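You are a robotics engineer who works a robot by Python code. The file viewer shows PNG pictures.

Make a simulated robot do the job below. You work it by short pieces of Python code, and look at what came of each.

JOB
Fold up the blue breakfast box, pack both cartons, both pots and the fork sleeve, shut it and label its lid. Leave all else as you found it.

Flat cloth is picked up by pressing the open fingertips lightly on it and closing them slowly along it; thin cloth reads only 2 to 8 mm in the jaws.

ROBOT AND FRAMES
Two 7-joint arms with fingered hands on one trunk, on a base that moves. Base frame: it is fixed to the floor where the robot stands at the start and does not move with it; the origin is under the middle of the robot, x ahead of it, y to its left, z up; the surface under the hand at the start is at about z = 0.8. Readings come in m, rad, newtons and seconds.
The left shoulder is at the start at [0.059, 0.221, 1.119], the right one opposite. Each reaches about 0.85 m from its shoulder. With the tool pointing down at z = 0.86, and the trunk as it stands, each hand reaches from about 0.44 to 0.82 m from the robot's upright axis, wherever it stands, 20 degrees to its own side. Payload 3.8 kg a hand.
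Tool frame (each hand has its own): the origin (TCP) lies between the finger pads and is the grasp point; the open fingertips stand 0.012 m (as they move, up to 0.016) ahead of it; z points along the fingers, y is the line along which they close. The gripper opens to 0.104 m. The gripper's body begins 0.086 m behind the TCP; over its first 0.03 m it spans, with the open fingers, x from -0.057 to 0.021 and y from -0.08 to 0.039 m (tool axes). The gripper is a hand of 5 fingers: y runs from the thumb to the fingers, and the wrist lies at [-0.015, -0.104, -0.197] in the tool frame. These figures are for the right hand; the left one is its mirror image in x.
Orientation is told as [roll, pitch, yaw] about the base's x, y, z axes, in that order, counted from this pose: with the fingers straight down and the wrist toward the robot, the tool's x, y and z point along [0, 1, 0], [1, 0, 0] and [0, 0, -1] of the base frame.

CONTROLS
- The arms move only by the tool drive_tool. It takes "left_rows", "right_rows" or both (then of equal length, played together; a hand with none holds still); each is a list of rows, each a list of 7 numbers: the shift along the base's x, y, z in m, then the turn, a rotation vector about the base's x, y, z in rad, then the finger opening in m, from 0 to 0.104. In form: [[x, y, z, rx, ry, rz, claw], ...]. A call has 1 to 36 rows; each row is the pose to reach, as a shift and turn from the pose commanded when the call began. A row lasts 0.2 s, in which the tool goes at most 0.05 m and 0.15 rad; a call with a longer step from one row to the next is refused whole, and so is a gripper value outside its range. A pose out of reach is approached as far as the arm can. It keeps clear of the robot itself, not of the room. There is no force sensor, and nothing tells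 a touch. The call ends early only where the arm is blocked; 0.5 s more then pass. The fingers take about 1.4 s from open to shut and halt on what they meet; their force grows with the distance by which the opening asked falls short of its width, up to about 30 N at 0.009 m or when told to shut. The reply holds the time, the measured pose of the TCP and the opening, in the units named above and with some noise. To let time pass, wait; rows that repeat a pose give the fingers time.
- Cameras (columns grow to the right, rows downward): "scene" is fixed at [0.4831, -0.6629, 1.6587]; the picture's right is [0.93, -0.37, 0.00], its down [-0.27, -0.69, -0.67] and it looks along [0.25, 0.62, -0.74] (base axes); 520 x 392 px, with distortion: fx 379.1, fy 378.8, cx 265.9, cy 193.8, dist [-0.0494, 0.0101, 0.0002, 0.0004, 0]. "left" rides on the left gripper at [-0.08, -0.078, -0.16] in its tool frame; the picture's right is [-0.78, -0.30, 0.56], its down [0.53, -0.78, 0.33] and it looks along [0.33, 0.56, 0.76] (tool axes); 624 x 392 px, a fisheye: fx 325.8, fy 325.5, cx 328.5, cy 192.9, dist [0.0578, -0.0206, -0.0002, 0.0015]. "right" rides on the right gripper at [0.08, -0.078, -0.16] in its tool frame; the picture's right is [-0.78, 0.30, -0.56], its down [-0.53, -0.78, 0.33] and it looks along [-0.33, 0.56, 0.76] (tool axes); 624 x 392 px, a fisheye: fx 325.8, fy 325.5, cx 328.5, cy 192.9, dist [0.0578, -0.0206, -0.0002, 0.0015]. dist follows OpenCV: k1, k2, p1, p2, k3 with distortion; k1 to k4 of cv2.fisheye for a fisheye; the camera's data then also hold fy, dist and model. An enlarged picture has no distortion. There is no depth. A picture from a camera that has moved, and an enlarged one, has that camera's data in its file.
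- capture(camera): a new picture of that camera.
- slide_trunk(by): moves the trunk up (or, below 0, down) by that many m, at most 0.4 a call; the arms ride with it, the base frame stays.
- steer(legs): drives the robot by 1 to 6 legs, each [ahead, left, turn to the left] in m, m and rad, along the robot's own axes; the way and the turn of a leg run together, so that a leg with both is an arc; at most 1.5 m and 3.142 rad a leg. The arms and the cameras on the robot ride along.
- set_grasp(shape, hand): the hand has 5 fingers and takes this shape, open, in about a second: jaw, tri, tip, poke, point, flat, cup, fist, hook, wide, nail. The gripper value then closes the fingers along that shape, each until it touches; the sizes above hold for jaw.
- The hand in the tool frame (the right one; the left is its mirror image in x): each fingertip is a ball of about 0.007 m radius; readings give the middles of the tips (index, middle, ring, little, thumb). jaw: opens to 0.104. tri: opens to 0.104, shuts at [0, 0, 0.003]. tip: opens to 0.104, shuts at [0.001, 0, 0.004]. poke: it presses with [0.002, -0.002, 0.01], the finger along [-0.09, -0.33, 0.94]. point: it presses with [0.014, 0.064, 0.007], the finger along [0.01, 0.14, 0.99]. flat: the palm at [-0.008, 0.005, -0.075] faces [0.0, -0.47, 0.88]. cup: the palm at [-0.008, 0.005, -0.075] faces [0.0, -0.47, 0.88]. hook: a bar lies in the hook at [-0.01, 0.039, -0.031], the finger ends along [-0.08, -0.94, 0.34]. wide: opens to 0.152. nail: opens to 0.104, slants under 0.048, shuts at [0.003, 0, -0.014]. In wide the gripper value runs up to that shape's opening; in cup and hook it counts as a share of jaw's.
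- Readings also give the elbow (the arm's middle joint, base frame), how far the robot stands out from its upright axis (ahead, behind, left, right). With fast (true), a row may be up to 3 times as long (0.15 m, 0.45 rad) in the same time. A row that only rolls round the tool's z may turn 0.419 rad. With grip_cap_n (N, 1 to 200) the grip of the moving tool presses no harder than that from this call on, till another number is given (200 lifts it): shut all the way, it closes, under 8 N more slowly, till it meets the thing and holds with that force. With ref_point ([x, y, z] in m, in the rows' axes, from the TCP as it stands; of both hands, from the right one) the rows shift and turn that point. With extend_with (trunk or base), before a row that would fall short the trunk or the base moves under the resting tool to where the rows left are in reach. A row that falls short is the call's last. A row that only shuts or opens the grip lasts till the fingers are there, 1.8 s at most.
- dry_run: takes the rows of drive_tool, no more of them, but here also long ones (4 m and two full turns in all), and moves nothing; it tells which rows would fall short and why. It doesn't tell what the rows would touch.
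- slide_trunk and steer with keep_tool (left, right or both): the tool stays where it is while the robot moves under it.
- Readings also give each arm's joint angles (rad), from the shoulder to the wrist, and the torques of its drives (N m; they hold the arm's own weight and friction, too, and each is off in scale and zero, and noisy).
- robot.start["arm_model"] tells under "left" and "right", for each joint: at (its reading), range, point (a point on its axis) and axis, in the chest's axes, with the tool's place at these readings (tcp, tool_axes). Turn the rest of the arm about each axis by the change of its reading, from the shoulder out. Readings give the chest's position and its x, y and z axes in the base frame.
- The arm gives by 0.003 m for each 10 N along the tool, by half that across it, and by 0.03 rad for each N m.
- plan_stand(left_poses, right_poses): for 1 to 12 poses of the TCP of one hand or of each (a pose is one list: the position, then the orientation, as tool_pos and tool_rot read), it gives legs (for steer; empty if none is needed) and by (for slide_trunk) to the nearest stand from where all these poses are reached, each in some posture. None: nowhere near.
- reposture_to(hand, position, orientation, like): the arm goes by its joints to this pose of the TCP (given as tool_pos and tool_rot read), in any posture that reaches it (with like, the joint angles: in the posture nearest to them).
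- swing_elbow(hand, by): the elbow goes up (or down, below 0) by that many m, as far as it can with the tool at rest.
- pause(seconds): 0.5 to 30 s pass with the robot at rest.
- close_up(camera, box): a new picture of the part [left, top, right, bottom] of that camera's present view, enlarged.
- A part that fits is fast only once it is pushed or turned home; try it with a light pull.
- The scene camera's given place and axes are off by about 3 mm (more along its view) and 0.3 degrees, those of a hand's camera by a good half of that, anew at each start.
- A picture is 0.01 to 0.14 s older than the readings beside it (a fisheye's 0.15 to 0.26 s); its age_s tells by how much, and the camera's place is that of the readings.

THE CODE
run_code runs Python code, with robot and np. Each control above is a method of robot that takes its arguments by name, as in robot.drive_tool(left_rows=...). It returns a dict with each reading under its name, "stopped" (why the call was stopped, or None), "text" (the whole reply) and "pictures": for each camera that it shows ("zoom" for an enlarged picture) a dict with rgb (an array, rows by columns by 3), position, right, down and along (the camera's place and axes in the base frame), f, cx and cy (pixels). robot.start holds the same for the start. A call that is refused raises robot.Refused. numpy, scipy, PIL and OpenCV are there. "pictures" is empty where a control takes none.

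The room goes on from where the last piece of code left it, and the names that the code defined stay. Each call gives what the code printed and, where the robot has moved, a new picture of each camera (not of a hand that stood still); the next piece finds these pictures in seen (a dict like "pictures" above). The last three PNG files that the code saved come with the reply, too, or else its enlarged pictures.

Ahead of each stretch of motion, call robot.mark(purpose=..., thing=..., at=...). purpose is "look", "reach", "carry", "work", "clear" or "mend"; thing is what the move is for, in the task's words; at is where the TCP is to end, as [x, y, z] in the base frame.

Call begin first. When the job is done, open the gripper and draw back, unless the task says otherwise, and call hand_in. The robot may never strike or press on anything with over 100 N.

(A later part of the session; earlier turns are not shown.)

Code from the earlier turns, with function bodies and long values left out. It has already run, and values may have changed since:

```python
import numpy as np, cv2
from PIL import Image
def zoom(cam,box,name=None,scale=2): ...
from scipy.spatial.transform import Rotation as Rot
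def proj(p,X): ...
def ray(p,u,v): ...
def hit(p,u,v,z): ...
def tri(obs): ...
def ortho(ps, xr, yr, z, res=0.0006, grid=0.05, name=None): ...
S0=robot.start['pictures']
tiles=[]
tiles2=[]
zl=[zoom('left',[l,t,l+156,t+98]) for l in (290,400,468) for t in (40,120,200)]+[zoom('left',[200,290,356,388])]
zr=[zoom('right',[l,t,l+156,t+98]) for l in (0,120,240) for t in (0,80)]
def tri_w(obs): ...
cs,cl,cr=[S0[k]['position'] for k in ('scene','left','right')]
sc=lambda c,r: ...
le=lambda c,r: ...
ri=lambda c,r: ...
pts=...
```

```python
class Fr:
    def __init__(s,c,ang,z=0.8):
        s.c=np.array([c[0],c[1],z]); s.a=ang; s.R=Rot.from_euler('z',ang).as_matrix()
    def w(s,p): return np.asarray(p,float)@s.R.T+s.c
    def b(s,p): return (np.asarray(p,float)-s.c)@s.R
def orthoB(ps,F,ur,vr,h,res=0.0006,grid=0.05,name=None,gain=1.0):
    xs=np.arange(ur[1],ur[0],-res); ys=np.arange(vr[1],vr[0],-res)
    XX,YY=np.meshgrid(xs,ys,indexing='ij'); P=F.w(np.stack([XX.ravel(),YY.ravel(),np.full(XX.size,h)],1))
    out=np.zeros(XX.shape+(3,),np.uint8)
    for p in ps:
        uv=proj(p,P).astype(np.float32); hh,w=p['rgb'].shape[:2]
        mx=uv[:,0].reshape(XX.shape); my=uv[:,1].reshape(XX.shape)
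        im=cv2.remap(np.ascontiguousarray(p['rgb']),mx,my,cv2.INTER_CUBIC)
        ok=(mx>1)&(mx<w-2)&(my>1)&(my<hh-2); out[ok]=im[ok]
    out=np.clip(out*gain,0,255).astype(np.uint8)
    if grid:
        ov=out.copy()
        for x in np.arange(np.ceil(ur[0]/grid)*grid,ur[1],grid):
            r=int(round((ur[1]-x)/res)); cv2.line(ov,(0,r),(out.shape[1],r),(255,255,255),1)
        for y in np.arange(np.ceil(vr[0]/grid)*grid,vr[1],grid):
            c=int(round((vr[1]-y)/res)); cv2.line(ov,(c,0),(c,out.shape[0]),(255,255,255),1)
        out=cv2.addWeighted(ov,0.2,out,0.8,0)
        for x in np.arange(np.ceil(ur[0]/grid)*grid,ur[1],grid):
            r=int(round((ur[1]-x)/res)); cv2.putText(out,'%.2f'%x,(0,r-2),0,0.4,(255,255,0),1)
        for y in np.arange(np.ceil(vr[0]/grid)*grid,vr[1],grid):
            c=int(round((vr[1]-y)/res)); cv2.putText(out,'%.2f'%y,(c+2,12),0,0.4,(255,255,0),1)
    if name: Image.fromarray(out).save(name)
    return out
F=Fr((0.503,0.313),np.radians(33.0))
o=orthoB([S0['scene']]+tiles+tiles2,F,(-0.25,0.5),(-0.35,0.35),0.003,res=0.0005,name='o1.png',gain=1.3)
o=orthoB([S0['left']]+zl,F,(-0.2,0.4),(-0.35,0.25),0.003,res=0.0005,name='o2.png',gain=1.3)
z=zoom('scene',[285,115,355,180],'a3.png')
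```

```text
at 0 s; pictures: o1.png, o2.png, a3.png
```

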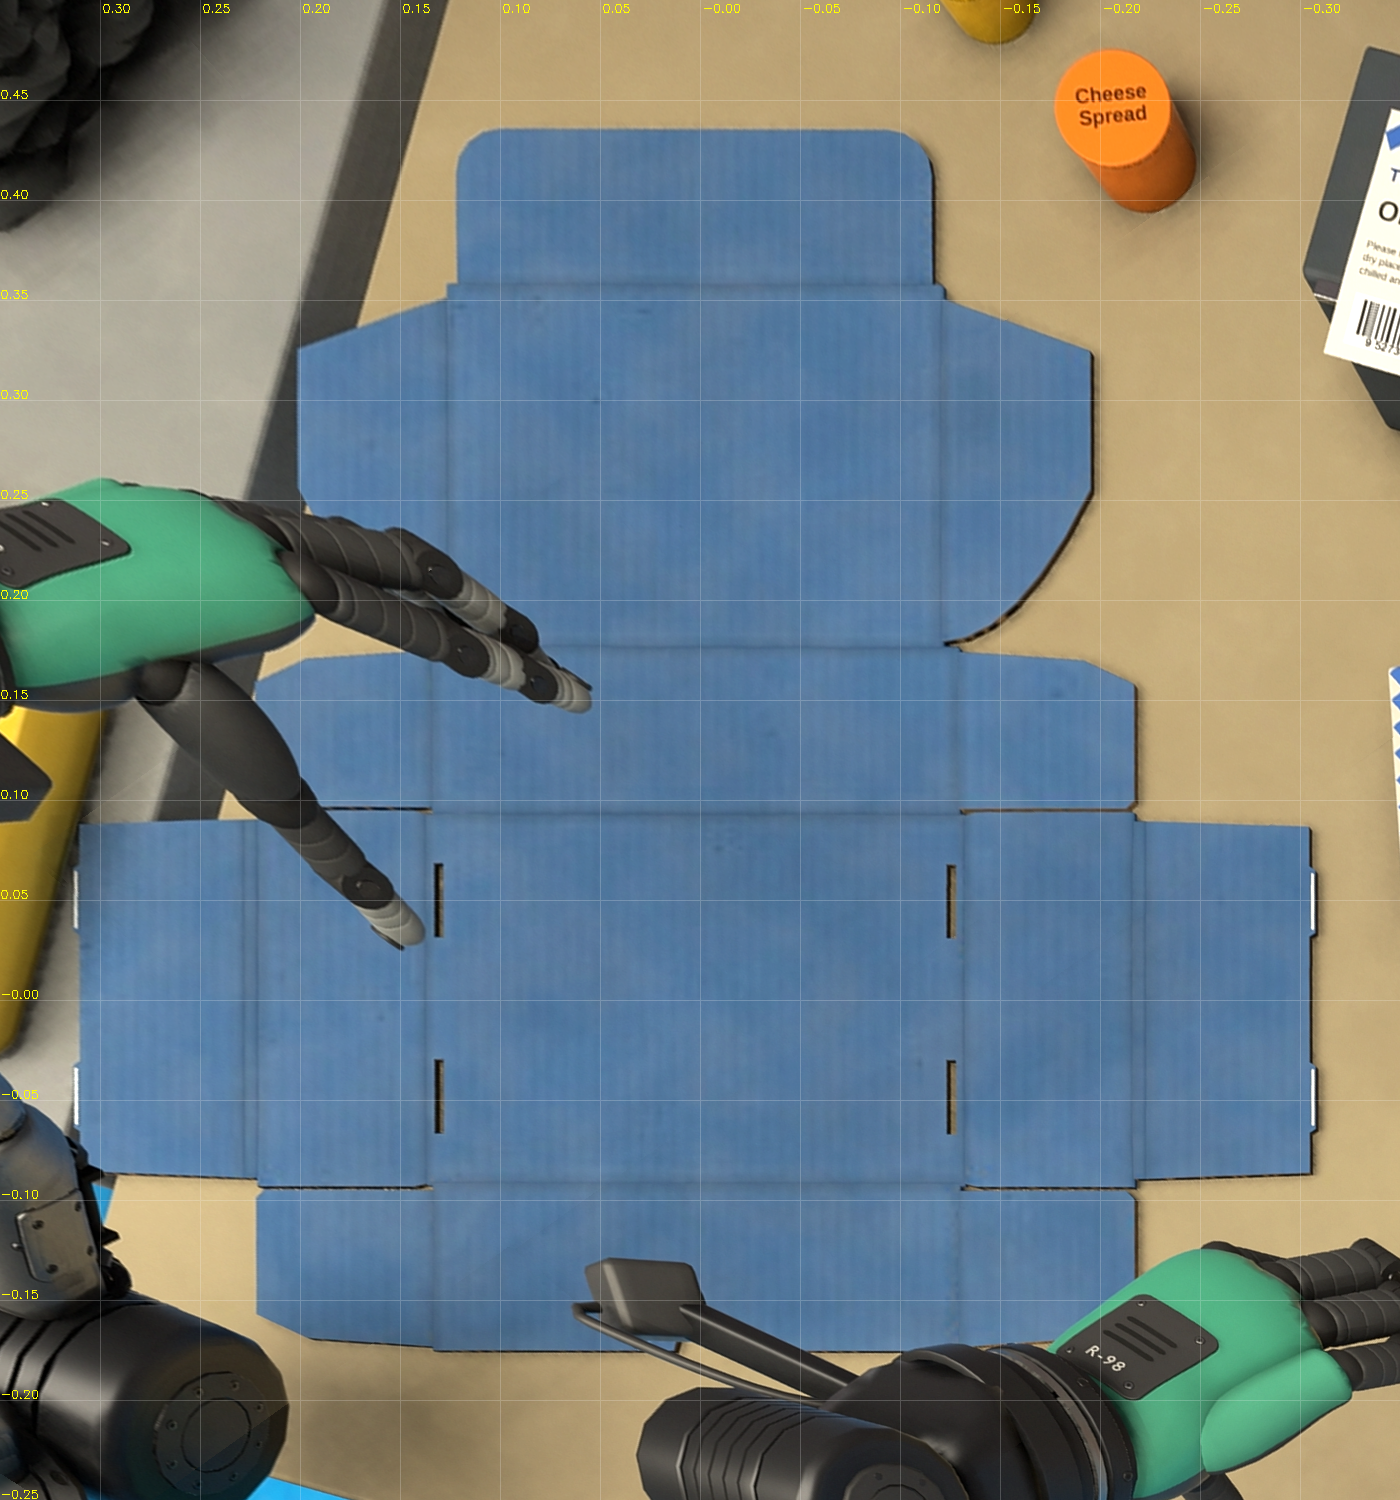

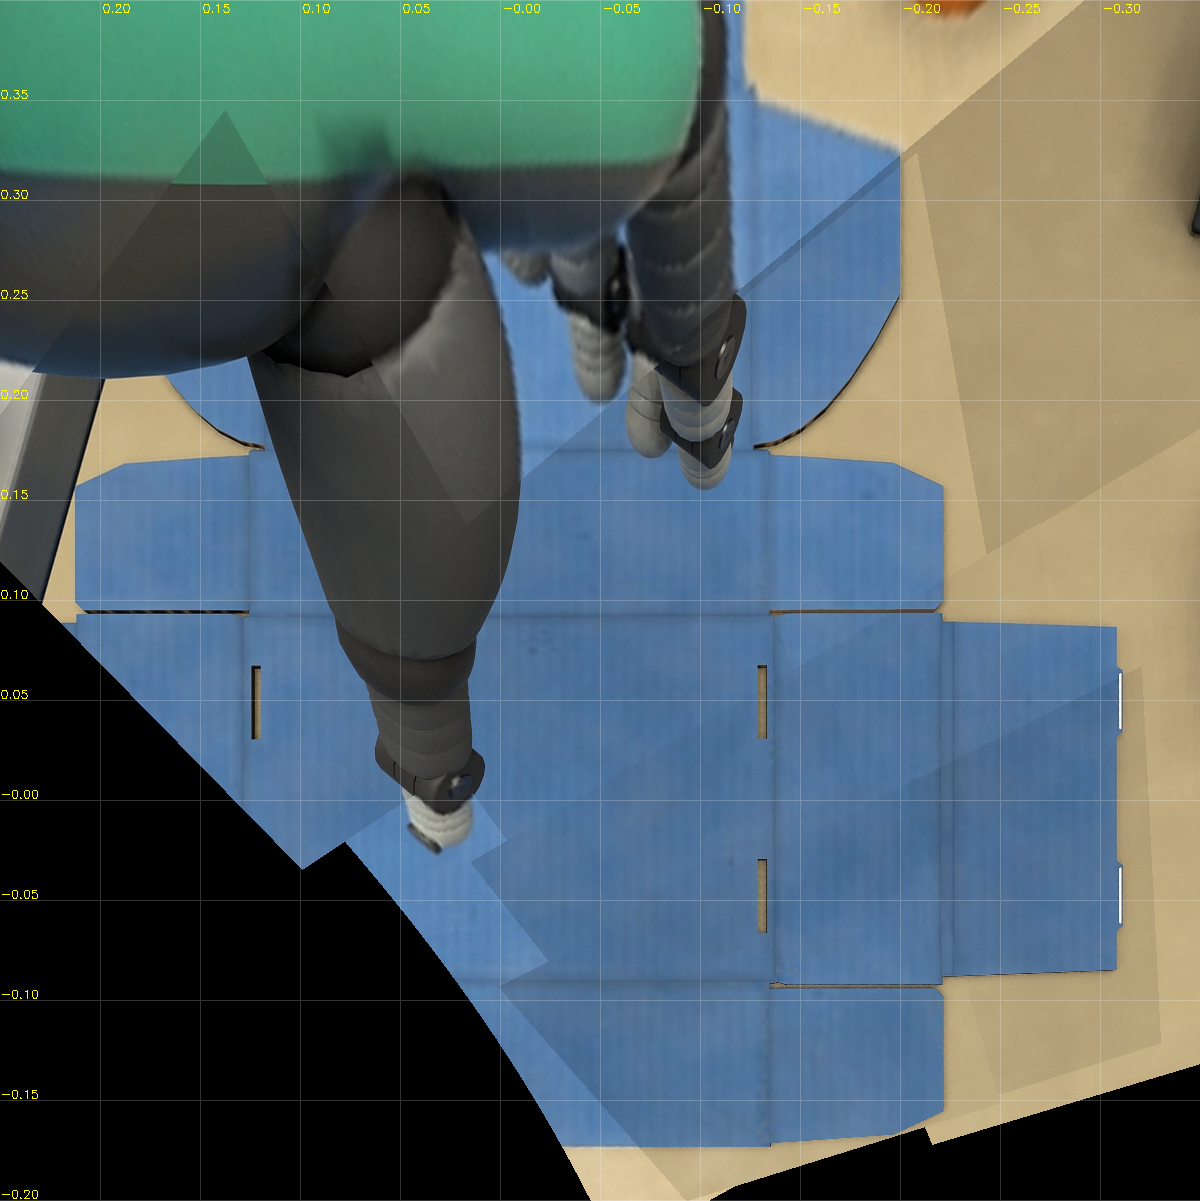

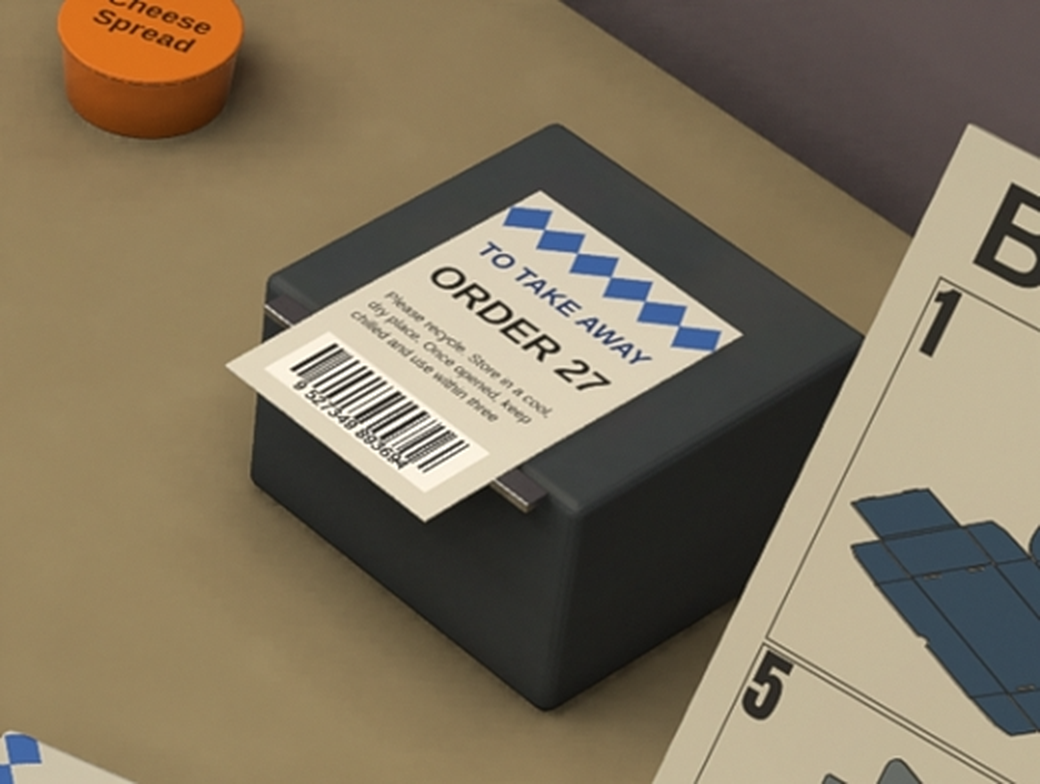

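```python
a=zoom('right',[250,300,354,366]); b=zoom('right',[315,130,419,210]); c=zoom('right',[100,50,204,116]); d=zoom('right',[0,115,104,181])
e=zoom('left',[310,300,414,366]); f=zoom('left',[240,140,344,210])
def sheet(ps,name,cols=2):
    ims=[p['rgb'] if isinstance(p,dict) else p for p in ps]
    h=max(i.shape[0] for i in ims); w=max(i.shape[1] for i in ims); rows=(len(ims)+cols-1)//cols
    out=np.zeros((h*rows,w*cols,3),np.uint8)
    for k,i in enumerate(ims): out[(k//cols)*h:(k//cols)*h+i.shape[0],(k%cols)*w:(k%cols)*w+i.shape[1]]=i
    Image.fromarray(out).save(name)
sheet([a,b,c,d,e,f],'s1.png')
g=[zoom('scene',[120,85,207,150]),zoom('scene',[145,200,232,266]),zoom('scene',[0,220,200,392]),zoom('scene',[0,20,200,200])]
sheet(g,'s2.png')
print(open('now.json').read()[:1500])
```

```text
{"scene": "pics/001_scene", "right": "pics/001_right", "left": "pics/001_left"}
at 0 s; pictures: s1.png, s2.png
```

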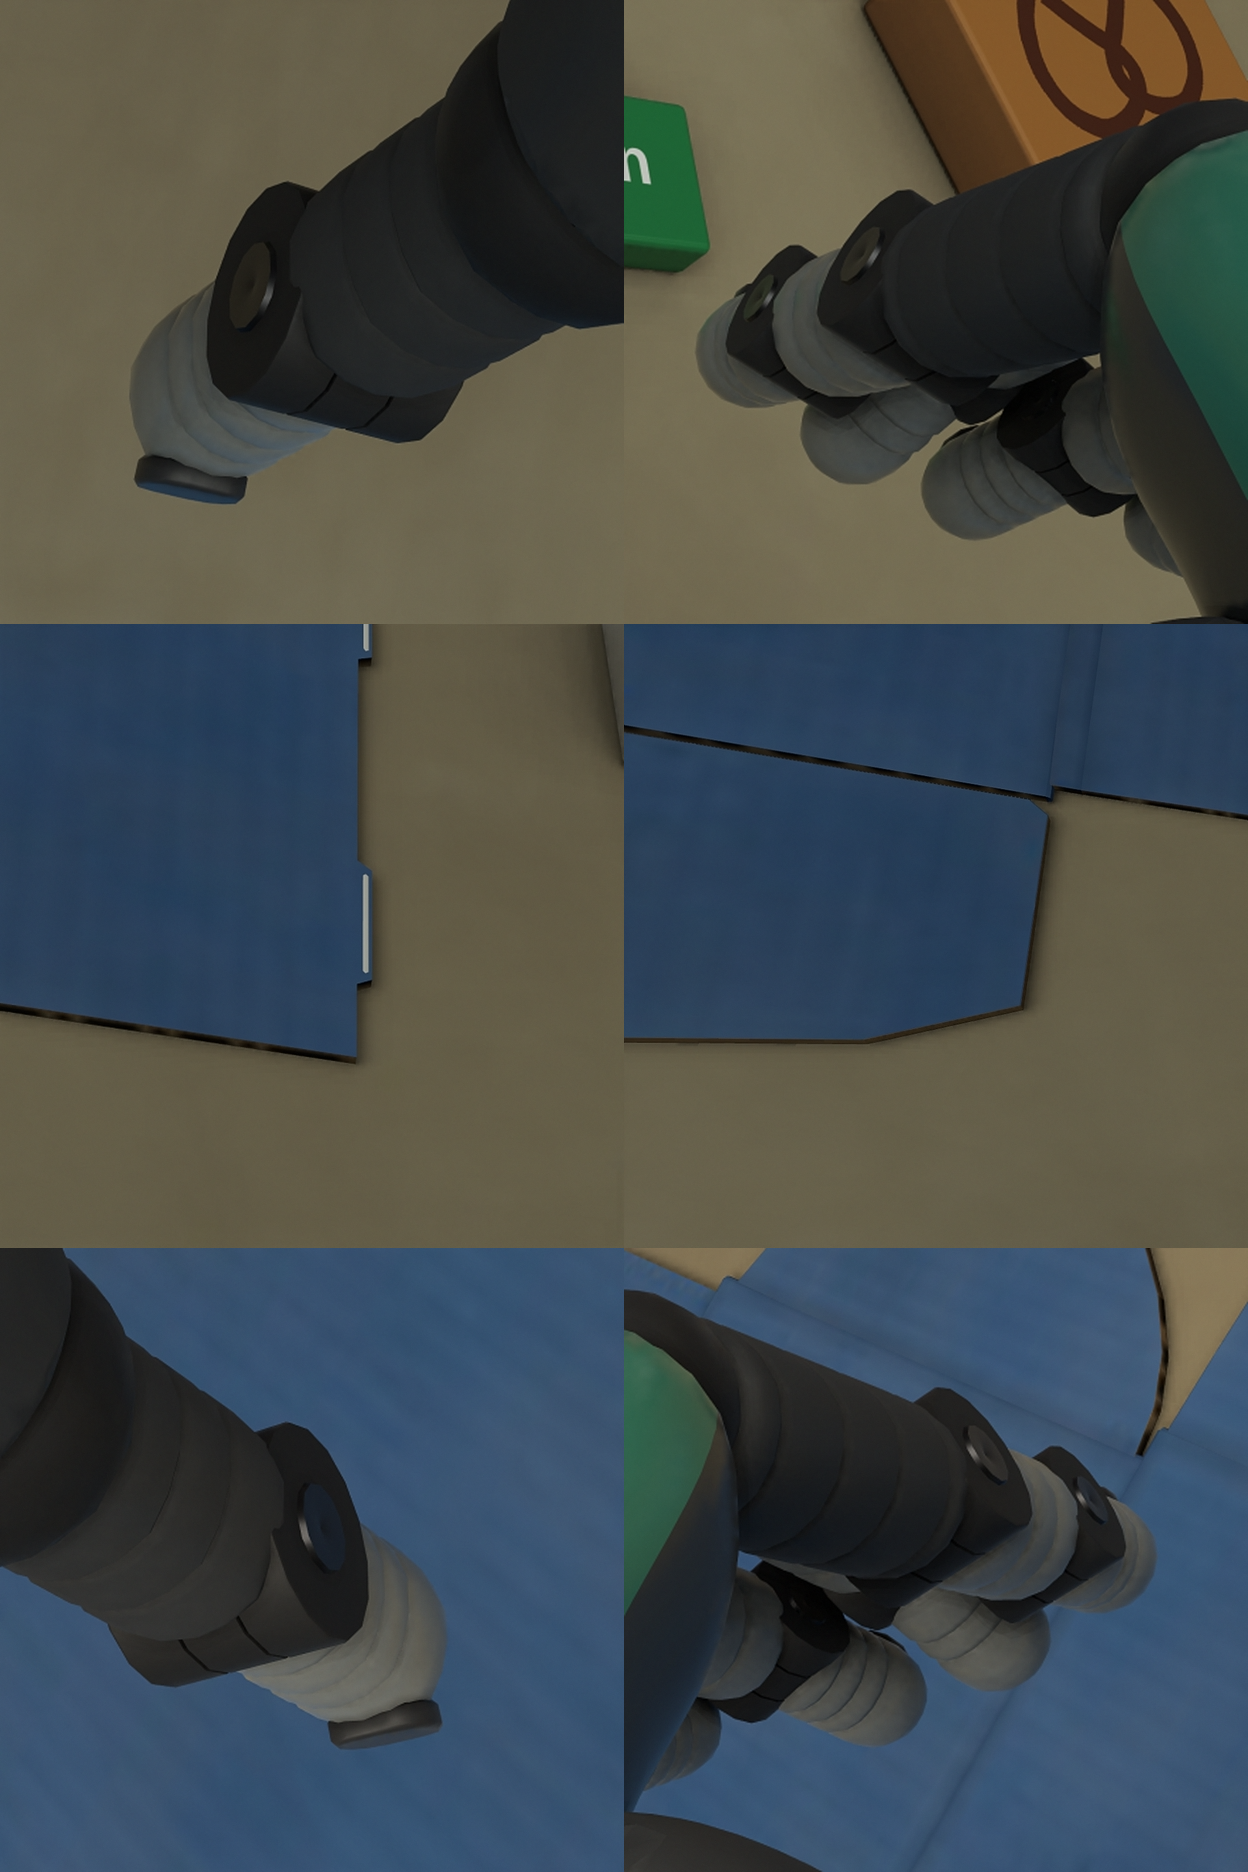

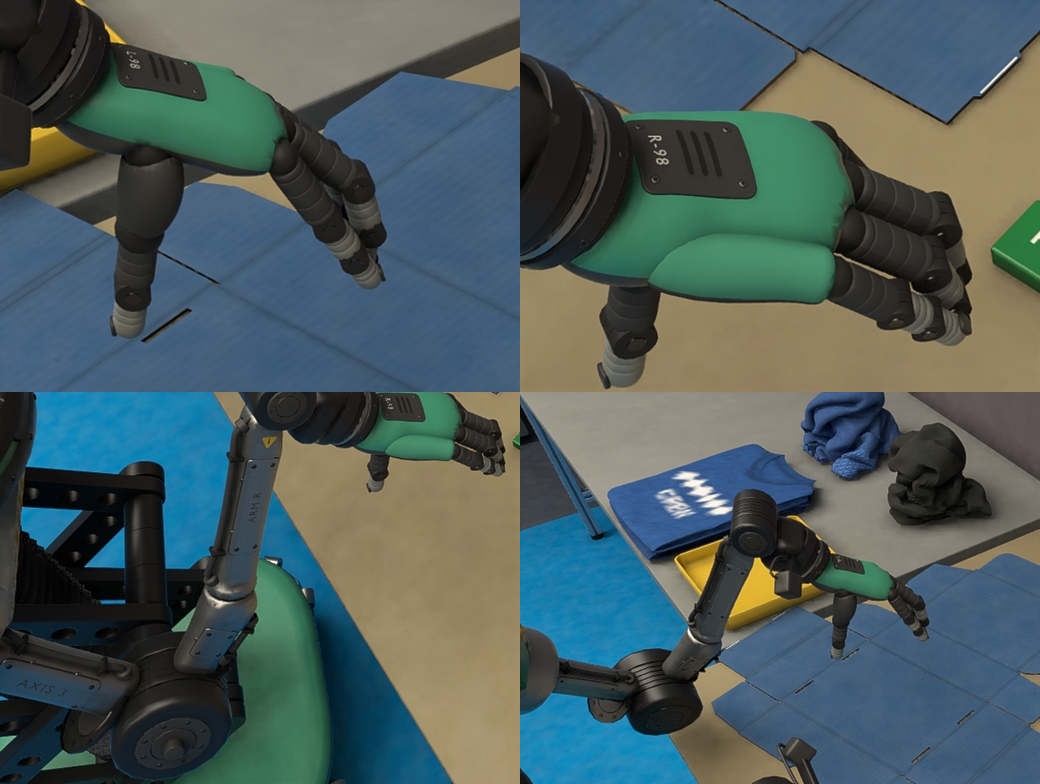

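```python
AM=robot.start['arm_model']
R0=np.array([[0,1,0],[1,0,0],[0,0,-1]],float).T   # columns: tool x,y,z
def Rtool(rpy): return Rot.from_euler('xyz',rpy).as_matrix()@R0
def rpy_of(R): return Rot.from_matrix(R@R0.T).as_euler('xyz')
def rod(a,t):
    K=np.array([[0,-a[2],a[1]],[a[2],0,-a[0]],[-a[1],a[0],0]]); return np.eye(3)+np.sin(t)*K+(1-np.cos(t))*K@K
def fk(h,q,chest):
    m=AM[h]; R=chest[1].copy(); t=chest[0].copy(); P=[];A=[]
    for i in range(7):
        a=np.array(m['axis'][i]);a=a/np.linalg.norm(a); p=np.array(m['point'][i])
        P.append(R@p+t);A.append(R@a)
        Ri=rod(a,q[i]-m['at'][i]); t=t+R@(p-Ri@p); R=R@Ri
    return R@np.array(m['tcp'])+t, R@np.array(m['tool_axes']).T, np.array(P),np.array(A)
def chest_of(r): return np.array(r['chest position']),np.array(r['chest axes']).T
st=robot.start
for h in ('left','right'):
    p,R,P,A=fk(h,st[h+'_joint angles'],chest_of(st)); print(h,p.round(4),rpy_of(R).round(3),P.round(3))
for name,pos,rot,hand in [('mustard',[0.99,0.47,0.82],[0,-0.6,0.5],'right'),('mustard',[0.99,0.47,0.82],[0,0,0.5],'right'),('mustardL',[0.99,0.47,0.82],[0,-0.6,0.3],'left'),('label',[0.92,0.16,0.88],[0,-1.4,0.3],'right')]:
    try:
        r=robot.plan_stand(**{hand+'_poses':[pos+rot]}); print(name,r['text'] if isinstance(r,dict) else r)
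    except Exception as e: print(name,e)
zb=zoom('scene',[0,230,150,392],'a1.png')
zc=zoom('scene',[30,110,150,230],'a2.png')
for k,(u,v) in {'knee far cap':(62,255),'knee near':(62,322)}.items():
    d=ray(S0['scene'],u,v)
    for y in (0.12,0.09,0,-0.09,-0.12): print(k,y,(cs+d*(y-cs[1])/d[1]).round(3))
```

```text
left [0.5201 0.2621 0.9535] [-0.     0.001 -0.   ] [[0.059 0.152 1.12 ]
 [0.059 0.222 1.12 ]
 [0.097 0.257 1.049]
 [0.213 0.339 0.899]
 [0.294 0.326 0.97 ]
 [0.416 0.277 1.151]
 [0.449 0.277 1.107]]
right [ 0.4935 -0.1605  0.9387] [-0.    -0.002 -0.   ] [[ 0.059 -0.152  1.12 ]
 [ 0.059 -0.221  1.12 ]
 [ 0.098 -0.24   1.043]
 [ 0.213 -0.278  0.877]
 [ 0.287 -0.246  0.95 ]
 [ 0.389 -0.175  1.136]
 [ 0.422 -0.175  1.092]]
mustard legs: [[0.15, 0.075, 0.0], [0.0, 0.0, 1.047]]
by: -0.1
mustard legs: None
by: None
mustardL legs: [[0.15, 0.075, 0.0], [0.0, 0.0, -0.524]]
by: -0.1
label legs: [[0.15, 0.075, 0.0], [0.0, 0.0, 0.262]]
by: -0.1
knee far cap 0.12 [0.145 0.12  0.719]
knee far cap 0.09 [0.158 0.09  0.755]
knee far cap 0 [0.197 0.    0.863]
knee far cap -0.09 [ 0.236 -0.09   0.971]
knee far cap -0.12 [ 0.249 -0.12   1.007]
knee near 0.12 [0.005 0.12  0.359]
knee near 0.09 [0.023 0.09  0.408]
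knee near 0 [0.078 0.    0.558]
knee near -0.09 [ 0.133 -0.09   0.707]
knee near -0.12 [ 0.151 -0.12   0.757]
at 0 s; pictures: scene, a1.png, a2.png
```

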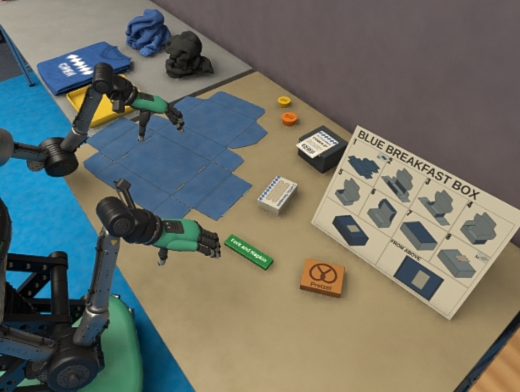

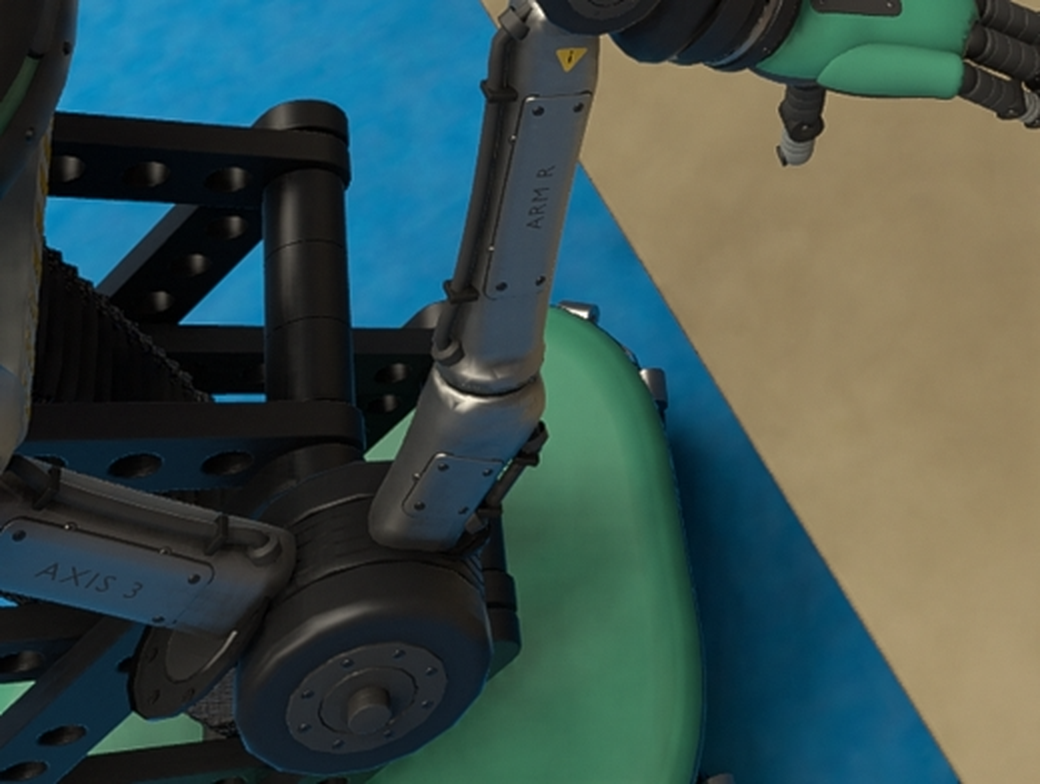

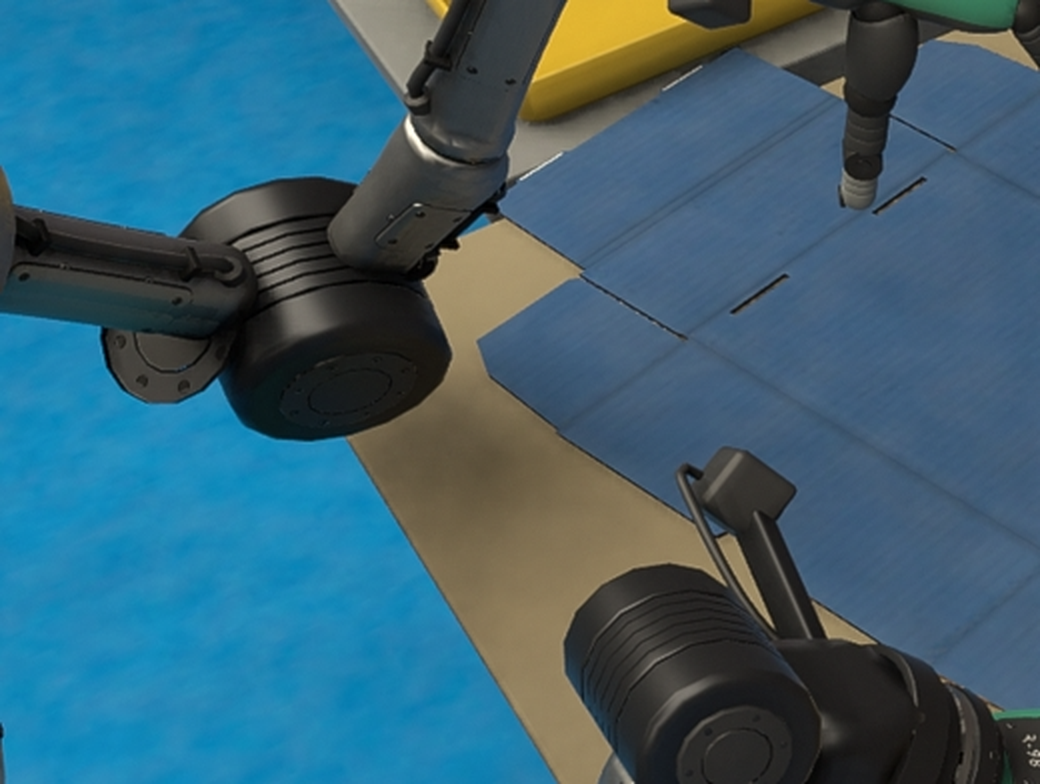

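```python
LIM=np.array(AM['left']['range'])
def ik(h,p,R,chest,q0,it=60,pull=0.0):
    q=np.array(q0,float)
    for k in range(it):
        pp,RR,P,A=fk(h,q,chest)
        e=np.r_[p-pp,0.3*Rot.from_matrix(R@RR.T).as_rotvec()]
        if np.linalg.norm(e)<2e-4 and (k>12 or not pull): break
        J=np.vstack([np.cross(A,pp-P).T,0.3*A.T])
        w=np.ones(7)
        for _ in range(2):
            Jw=J*w; Ji=Jw.T@np.linalg.inv(Jw@Jw.T+1e-4*np.eye(6)); dq=w*(Ji@e)
            if pull and k<12:
                mid=LIM.mean(1); rng=(LIM[:,1]-LIM[:,0])/2; g=-pull*((q-mid)/rng)**5
                dq+=w*((np.eye(7)-Ji@Jw)@g)
            out=((q+dq<LIM[:,0]+0.02)&(dq<0))|((q+dq>LIM[:,1]-0.02)&(dq>0))
            if not out.any(): break
            w[out]=0.02
        dq*=min(1,0.4/np.abs(dq).max()) if np.abs(dq).max()>0 else 1
        q=np.clip(q+dq,LIM[:,0]+0.02,LIM[:,1]-0.02)
    pp,RR,P,A=fk(h,q,chest)
    err=np.linalg.norm(np.r_[p-pp,0.3*Rot.from_matrix(R@RR.T).as_rotvec()])
    return q,err,P
seeds=[[0.65,0.3,0,2.0,0.2,-1.5,0.2],[0.6,0.9,0.8,1.5,0,-0.8,0],[0.6,0.9,-0.8,1.5,0,-0.8,0],[0.2,1.3,-1.2,1.8,0,-0.5,0],[0.2,1.3,1.2,1.8,0,-0.5,0],[0.0,0.4,0,1.5,0,0,0]]
def best(h,p,R,chest):
    o=[]
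    for s in seeds:
        q,e,P=ik(h,np.array(p),R,chest,s,pull=0.3)
        m=np.minimum(q-LIM[:,0],LIM[:,1]-q).min()
        o.append((e>1.5e-3,e if e>1.5e-3 else -m,q,P,m,e))
    o.sort(key=lambda x:x[:2]); return o[0]
def Rd(yaw,pitch,roll=0): # degrees; pitch>0: fingers point away from the wrist side
    return Rot.from_euler('ZYX',[yaw,-pitch,roll],degrees=True).as_matrix()@R0
ch0=chest_of(st)
for dz in (0.0,0.1):
    ch=(ch0[0]+[0,0,dz],ch0[1]); print('dz',dz)
    for name,p,R in [('front scoop',[0.43,-0.05,0.83],Rd(0,30)),('front scoop',[0.43,-0.05,0.83],Rd(25,30)),('front scoop near',[0.33,-0.05,0.83],Rd(25,30)),
       ('side scoop',[0.59,-0.29,0.83],Rd(90,30)),('side scoop',[0.59,-0.29,0.83],Rd(60,30)),('side scoop',[0.48,-0.29,0.83],Rd(90,30)),('side pinch',[0.59,-0.13,0.83],Rd(90,0)),('side pinch',[0.48,-0.13,0.83],Rd(90,0)),
       ('back ear',[0.72,-0.2,0.83],Rd(70,30)),('back ear',[0.62,-0.2,0.83],Rd(90,30)),('dust',[0.76,-0.19,0.83],Rd(60,30)),('dust',[0.72,-0.19,0.83],Rd(90,30)),('hold',[0.48,-0.03,0.81],Rd(60,0)),('hold',[0.48,-0.03,0.81],Rd(0,0))]:
        b=best('right',p,R,ch); print(name,p,'err %.3f margin %.2f'%(b[5],b[4]),b[2].round(2),'elbow',b[3][3].round(2))
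```

```text
dz 0.0
front scoop [0.43, -0.05, 0.83] err 0.000 margin 0.16 [-0.26 -0.02 -0.58  2.35 -0.77 -0.91  0.5 ] elbow [-0.04 -0.2   0.84]
front scoop [0.43, -0.05, 0.83] err 0.000 margin 0.10 [-0.23  0.12 -0.32  2.41  0.1  -0.83 -0.12] elbow [-0.03 -0.25  0.84]
front scoop near [0.33, -0.05, 0.83] err 0.042 margin 0.02 [-0.79 -0.26 -0.33  2.49  0.4  -0.6  -0.89] elbow [-0.15 -0.14  0.94]
side scoop [0.59, -0.29, 0.83] err 0.005 margin 0.07 [ 1.38  0.44 -0.33  0.11  1.54 -1.85 -1.96] elbow [ 0.32 -0.34  1.05]
side scoop [0.59, -0.29, 0.83] err 0.000 margin 1.03 [ 1.35  1.13 -1.54  1.25 -0.29  0.85  1.44] elbow [ 0.2  -0.47  1.06]
side scoop [0.48, -0.29, 0.83] err 0.000 margin 0.69 [ 1.59  1.17 -1.88  1.27 -0.25  1.32  1.18] elbow [ 0.2  -0.48  1.09]
side pinch [0.59, -0.13, 0.83] err 0.000 margin 0.79 [ 1.56  0.63 -1.54  1.14  2.07 -1.16 -1.22] elbow [ 0.31 -0.37  1.07]
side pinch [0.48, -0.13, 0.83] err 0.000 margin 0.77 [ 1.15  0.91 -1.09  1.74  1.72 -1.2  -0.92] elbow [ 0.23 -0.43  1.02]
back ear [0.72, -0.2, 0.83] err 0.026 margin 0.26 [ 1.36  0.36 -0.84  0.29 -1.03  1.26  1.47] elbow [ 0.33 -0.3   1.03]
back ear [0.62, -0.2, 0.83] err 0.001 margin 0.16 [ 1.37  0.33 -0.63  0.19  1.85 -1.69 -1.85] elbow [ 0.33 -0.3   1.04]
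dust [0.76, -0.19, 0.83] err 0.029 margin 0.24 [ 1.33  0.24 -0.19  0.27  1.47 -1.15 -1.58] elbow [ 0.33 -0.28  1.03]
dust [0.72, -0.19, 0.83] err 0.074 margin 0.24 [ 1.36  0.28 -0.37  0.28  1.58 -1.54 -1.77] elbow [ 0.33 -0.29  1.04]
hold [0.48, -0.03, 0.81] err 0.000 margin 0.61 [ 0.84  0.62 -0.86  1.91  1.   -1.21 -0.12] elbow [ 0.23 -0.37  0.93]
hold [0.48, -0.03, 0.81] err 0.000 margin 0.37 [ 0.8   0.45 -0.97  2.03  0.23 -1.64  1.04] elbow [ 0.23 -0.33  0.91]
dz 0.1
front scoop [0.43, -0.05, 0.83] err 0.000 margin 0.42 [-0.24  0.14 -0.58  2.1  -0.92 -0.75  0.9 ] elbow [-0.03 -0.25  0.94]
front scoop [0.43, -0.05, 0.83] err 0.000 margin 0.37 [-0.25  0.25 -0.37  2.15  0.05 -0.49  0.01] elbow [-0.03 -0.28  0.95]
front scoop near [0.33, -0.05, 0.83] err 0.000 margin 0.18 [-0.75 -0.12 -0.24  2.33  0.6  -0.42 -0.96] elbow [-0.15 -0.18  1.02]
side scoop [0.59, -0.29, 0.83] err 0.033 margin 0.29 [ 1.36  0.56 -1.97  0.33 -0.01  1.55  0.99] elbow [ 0.3  -0.35  1.11]
side scoop [0.59, -0.29, 0.83] err 0.000 margin 0.93 [ 1.07  0.93 -1.32  0.96 -0.32  0.93  1.27] elbow [ 0.22 -0.44  1.1 ]
side scoop [0.48, -0.29, 0.83] err 0.000 margin 0.66 [ 1.33  0.98 -1.83  0.98 -0.18  1.35  0.98] elbow [ 0.23 -0.45  1.14]
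side pinch [0.59, -0.13, 0.83] err 0.000 margin 0.81 [ 1.22  0.49 -1.18  0.95  1.77 -1.2  -1.35] elbow [ 0.3  -0.34  1.09]
side pinch [0.48, -0.13, 0.83] err 0.000 margin 0.92 [ 1.02  0.84 -1.16  1.59  1.67 -1.06 -1.07] elbow [ 0.23 -0.42  1.09]
back ear [0.72, -0.2, 0.83] err 0.053 margin 0.24 [ 1.18  0.27 -0.28  0.28  1.61 -1.22 -1.8 ] elbow [ 0.31 -0.29  1.09]
back ear [0.62, -0.2, 0.83] err 0.029 margin 0.23 [ 1.19  0.35 -0.7   0.27  1.94 -1.54 -1.96] elbow [ 0.31 -0.3   1.09]
dust [0.76, -0.19, 0.83] err 0.056 margin 0.22 [ 1.21  0.26 -0.53  0.26  1.88 -1.   -1.74] elbow [ 0.32 -0.28  1.1 ]
dust [0.72, -0.19, 0.83] err 0.099 margin 0.23 [ 1.23  0.26 -0.37  0.26  1.59 -1.43 -1.91] elbow [ 0.32 -0.29  1.1 ]
hold [0.48, -0.03, 0.81] err 0.000 margin 0.78 [ 0.64  0.52 -0.82  1.74  0.87 -1.06 -0.29] elbow [ 0.2  -0.35  0.99]
hold [0.48, -0.03, 0.81] err 0.000 margin 0.62 [ 0.38  0.23 -0.72  1.86 -0.13 -1.39  0.77] elbow [ 0.14 -0.27  0.94]
at 0 s; pictures: none, as the robot has not moved
```

```python
last={}
def upd(r):
    global last
    last=r; return r
def show(r=None,hands=('left','right')):
    r=r or last
    print('t',r['t'],'stopped',r['stopped'],'base',r['robot x, y, heading'],'chest',r['chest position'],r['chest axes'][0])
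    for h in hands:
        R=Rtool(r[h+'_tool_rot']); e=Rot.from_matrix(F.R.T@R@R0.T).as_euler('ZYX',degrees=True)*[1,-1,1]
        print(h,'B',F.b(r[h+'_tool_pos']).round(4),'ypr',e.round(1),'gap',r[h+'_finger_gap'],r[h+'_shape'],'q',r[h+'_joint angles'],'elb',np.round(r[h+'_elbow'],3),'tau',r[h+'_joint torques'])
robot.mark(purpose='reach',thing='blue breakfast box',at=[0.293,0.503,1.01])
r=upd(robot.slide_trunk(by=0.06)); show()
r=upd(robot.steer(legs=[[0,0,0.575]])); show(); print(r['text'])
```

```text
t 1.3 stopped None base [0.0, 0.0043, 0.001] chest [-0.0, -0.0003, 1.1886] [0.9948, 0.0, -0.102]
left B [-0.0151 -0.0527  0.212 ] ypr [-32.9   0.1   0.1] gap 0.1033 jaw q [0.635, 0.471, -0.082, 2.019, 0.471, -1.824, 0.274] elb [0.197 0.351 0.976] tau [8.84, 1.43, 3.95, 4.0, -0.19, 0.68, -0.1]
right B [-0.2664 -0.3919  0.1955] ypr [-32.9  -0.1  -0.1] gap 0.1034 jaw q [0.586, 0.209, -0.241, 2.133, 0.173, -1.92, 0.333] elb [ 0.198 -0.275  0.944] tau [13.92, -0.28, 2.34, 4.43, -0.2, 0.5, -0.02]
t 3.2 stopped None base [-0.0051, -0.0019, 0.57] chest [0.0003, -0.0, 1.1885] [0.8339, 0.5423, -0.1024]
left B [-0.0713  0.2741  0.2132] ypr [-0.1  0.2 -0.1] gap 0.1033 jaw q [0.635, 0.471, -0.079, 2.021, 0.473, -1.824, 0.272] elb [-0.025  0.404  0.976] tau [8.97, 1.5, 3.3, 3.65, -0.29, 0.7, -0.14]
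right B [-0.0983 -0.1462  0.1977] ypr [ 0.1  0.1 -0.2] gap 0.1034 jaw q [0.592, 0.209, -0.241, 2.133, 0.171, -1.923, 0.333] elb [ 0.318 -0.123  0.943] tau [13.03, 0.3, 2.39, 4.6, -0.14, 0.54, 0.03]
t: 3.2
left_tool_pos: [0.2939, 0.504, 1.0132]
left_tool_rot: [-0.002, -0.003, 0.575]
left_finger_gap: 0.1033
left_shape: jaw
left_fingertips: [[-0.0069, 0.0578, 0.003], [0.0111, 0.0592, 0.0038], [0.0281, 0.0598, -0.0007], [0.0429, 0.0566, -0.0187], [-0.0004, -0.0588, 0.002]]
left_joint angles: [0.635, 0.471, -0.079, 2.021, 0.473, -1.824, 0.272]
left_joint torques: [8.97, 1.5, 3.3, 3.65, -0.29, 0.7, -0.14]
left_elbow: [-0.0251, 0.4036, 0.9764]
right_tool_pos: [0.5002, 0.1369, 0.9977]
right_tool_rot: [-0.003, -0.001, 0.578]
right_finger_gap: 0.1034
right_shape: jaw
right_fingertips: [[0.0063, 0.0578, 0.0041], [-0.0106, 0.0595, 0.0035], [-0.0276, 0.0587, -0.0004], [-0.0428, 0.0573, -0.0193], [-0.0005, -0.059, 0.002]]
right_joint angles: [0.592, 0.209, -0.241, 2.133, 0.171, -1.923, 0.333]
right_joint torques: [13.03, 0.3, 2.39, 4.6, -0.14, 0.54, 0.03]
right_elbow: [0.3175, -0.1232, 0.9434]
trunk travel left (down, up): [-0.26, 0.196]
robot x, y, heading: [-0.0051, -0.0019, 0.57]
stands out: [0.596, 0.376, 0.421, 0.353]
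chest position: [0.0003, -0.0, 1.1885]
chest axes: [[0.8339, 0.5423, -0.1024], [-0.5452, 0.8383, -0.0005], [0.0856, 0.0562, 0.9947]]
at 3 s; pictures: scene, right, left
```

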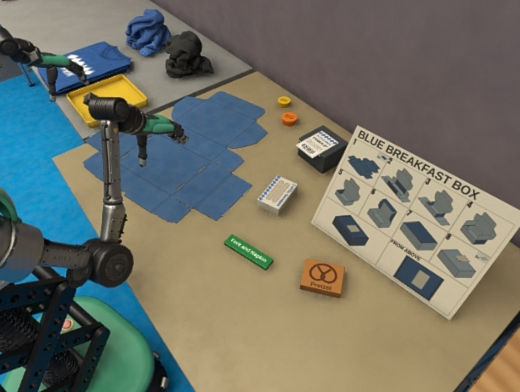

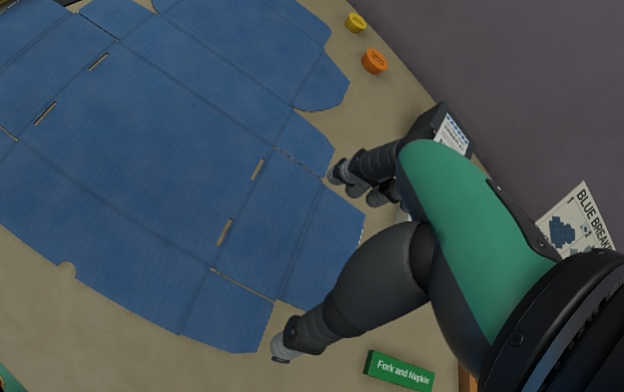

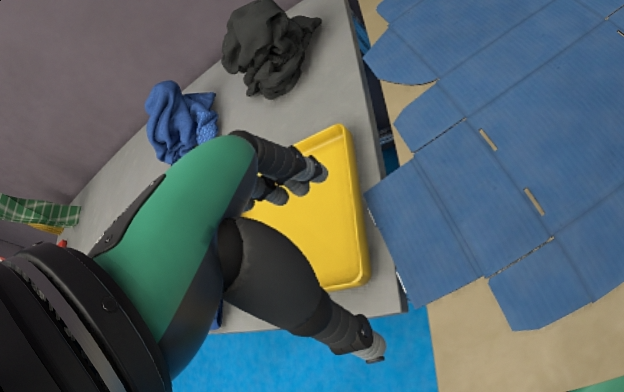

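```python
S1=dict(seen); st1=last
def zoom_at(cam,X,w=None,pic=None):
    pic=pic or seen[cam]
    u,v=proj(pic,X)[0]; H,W=pic['rgb'].shape[:2]
    w=w or (88 if cam=='scene' else 104); h=w*H/W
    l=int(np.clip(u-w/2,0,W-w)); t=int(np.clip(v-h/2,0,H-h))
    return zoom(cam,[l,t,int(l+w),int(t+h)])
LM={'sFR':(0.048,-0.128),'sNR':(-0.048,-0.128),'sFL':(0.048,0.128),'sNL':(-0.048,0.128),'notch':(-0.17,0),'dustR':(0.324,-0.197),'earFR':(0.158,-0.218),'earNR':(-0.158,-0.218),'earNL':(-0.158,0.218),'earFL':(0.158,0.218),'dustL':(0.324,0.197)}
Z1={c:{} for c in ('left','right','scene')}
for c in Z1:
    for k,(u,v) in LM.items():
        X=F.w([u,v,0.002]); uv=proj(S1[c],X)[0]; H,W=S1[c]['rgb'].shape[:2]
        if 8<uv[0]<W-8 and 8<uv[1]<H-8: Z1[c][k]=zoom_at(c,X,pic=S1[c])
print({c:list(Z1[c]) for c in Z1})
o=orthoB([S1['right']]+list(Z1['right'].values()),F,(-0.25,0.5),(-0.35,0.35),0.002,res=0.0005,name='o1.png',gain=1.3)
o=orthoB([S1['left']]+list(Z1['left'].values()),F,(-0.3,0.45),(-0.15,0.5),0.002,res=0.0005,name='o2.png',gain=1.2)
```

```text
{'left': ['sFL', 'sNL', 'earNL', 'earFL', 'dustL'], 'right': ['sFR', 'sNR', 'sFL', 'sNL', 'notch', 'dustR', 'earFR', 'earNR'], 'scene': ['sFR', 'sNR', 'sFL', 'sNL', 'notch', 'dustR', 'earFR', 'earNR', 'earNL', 'earFL', 'dustL']}
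at 3 s; pictures: o1.png, o2.png
```

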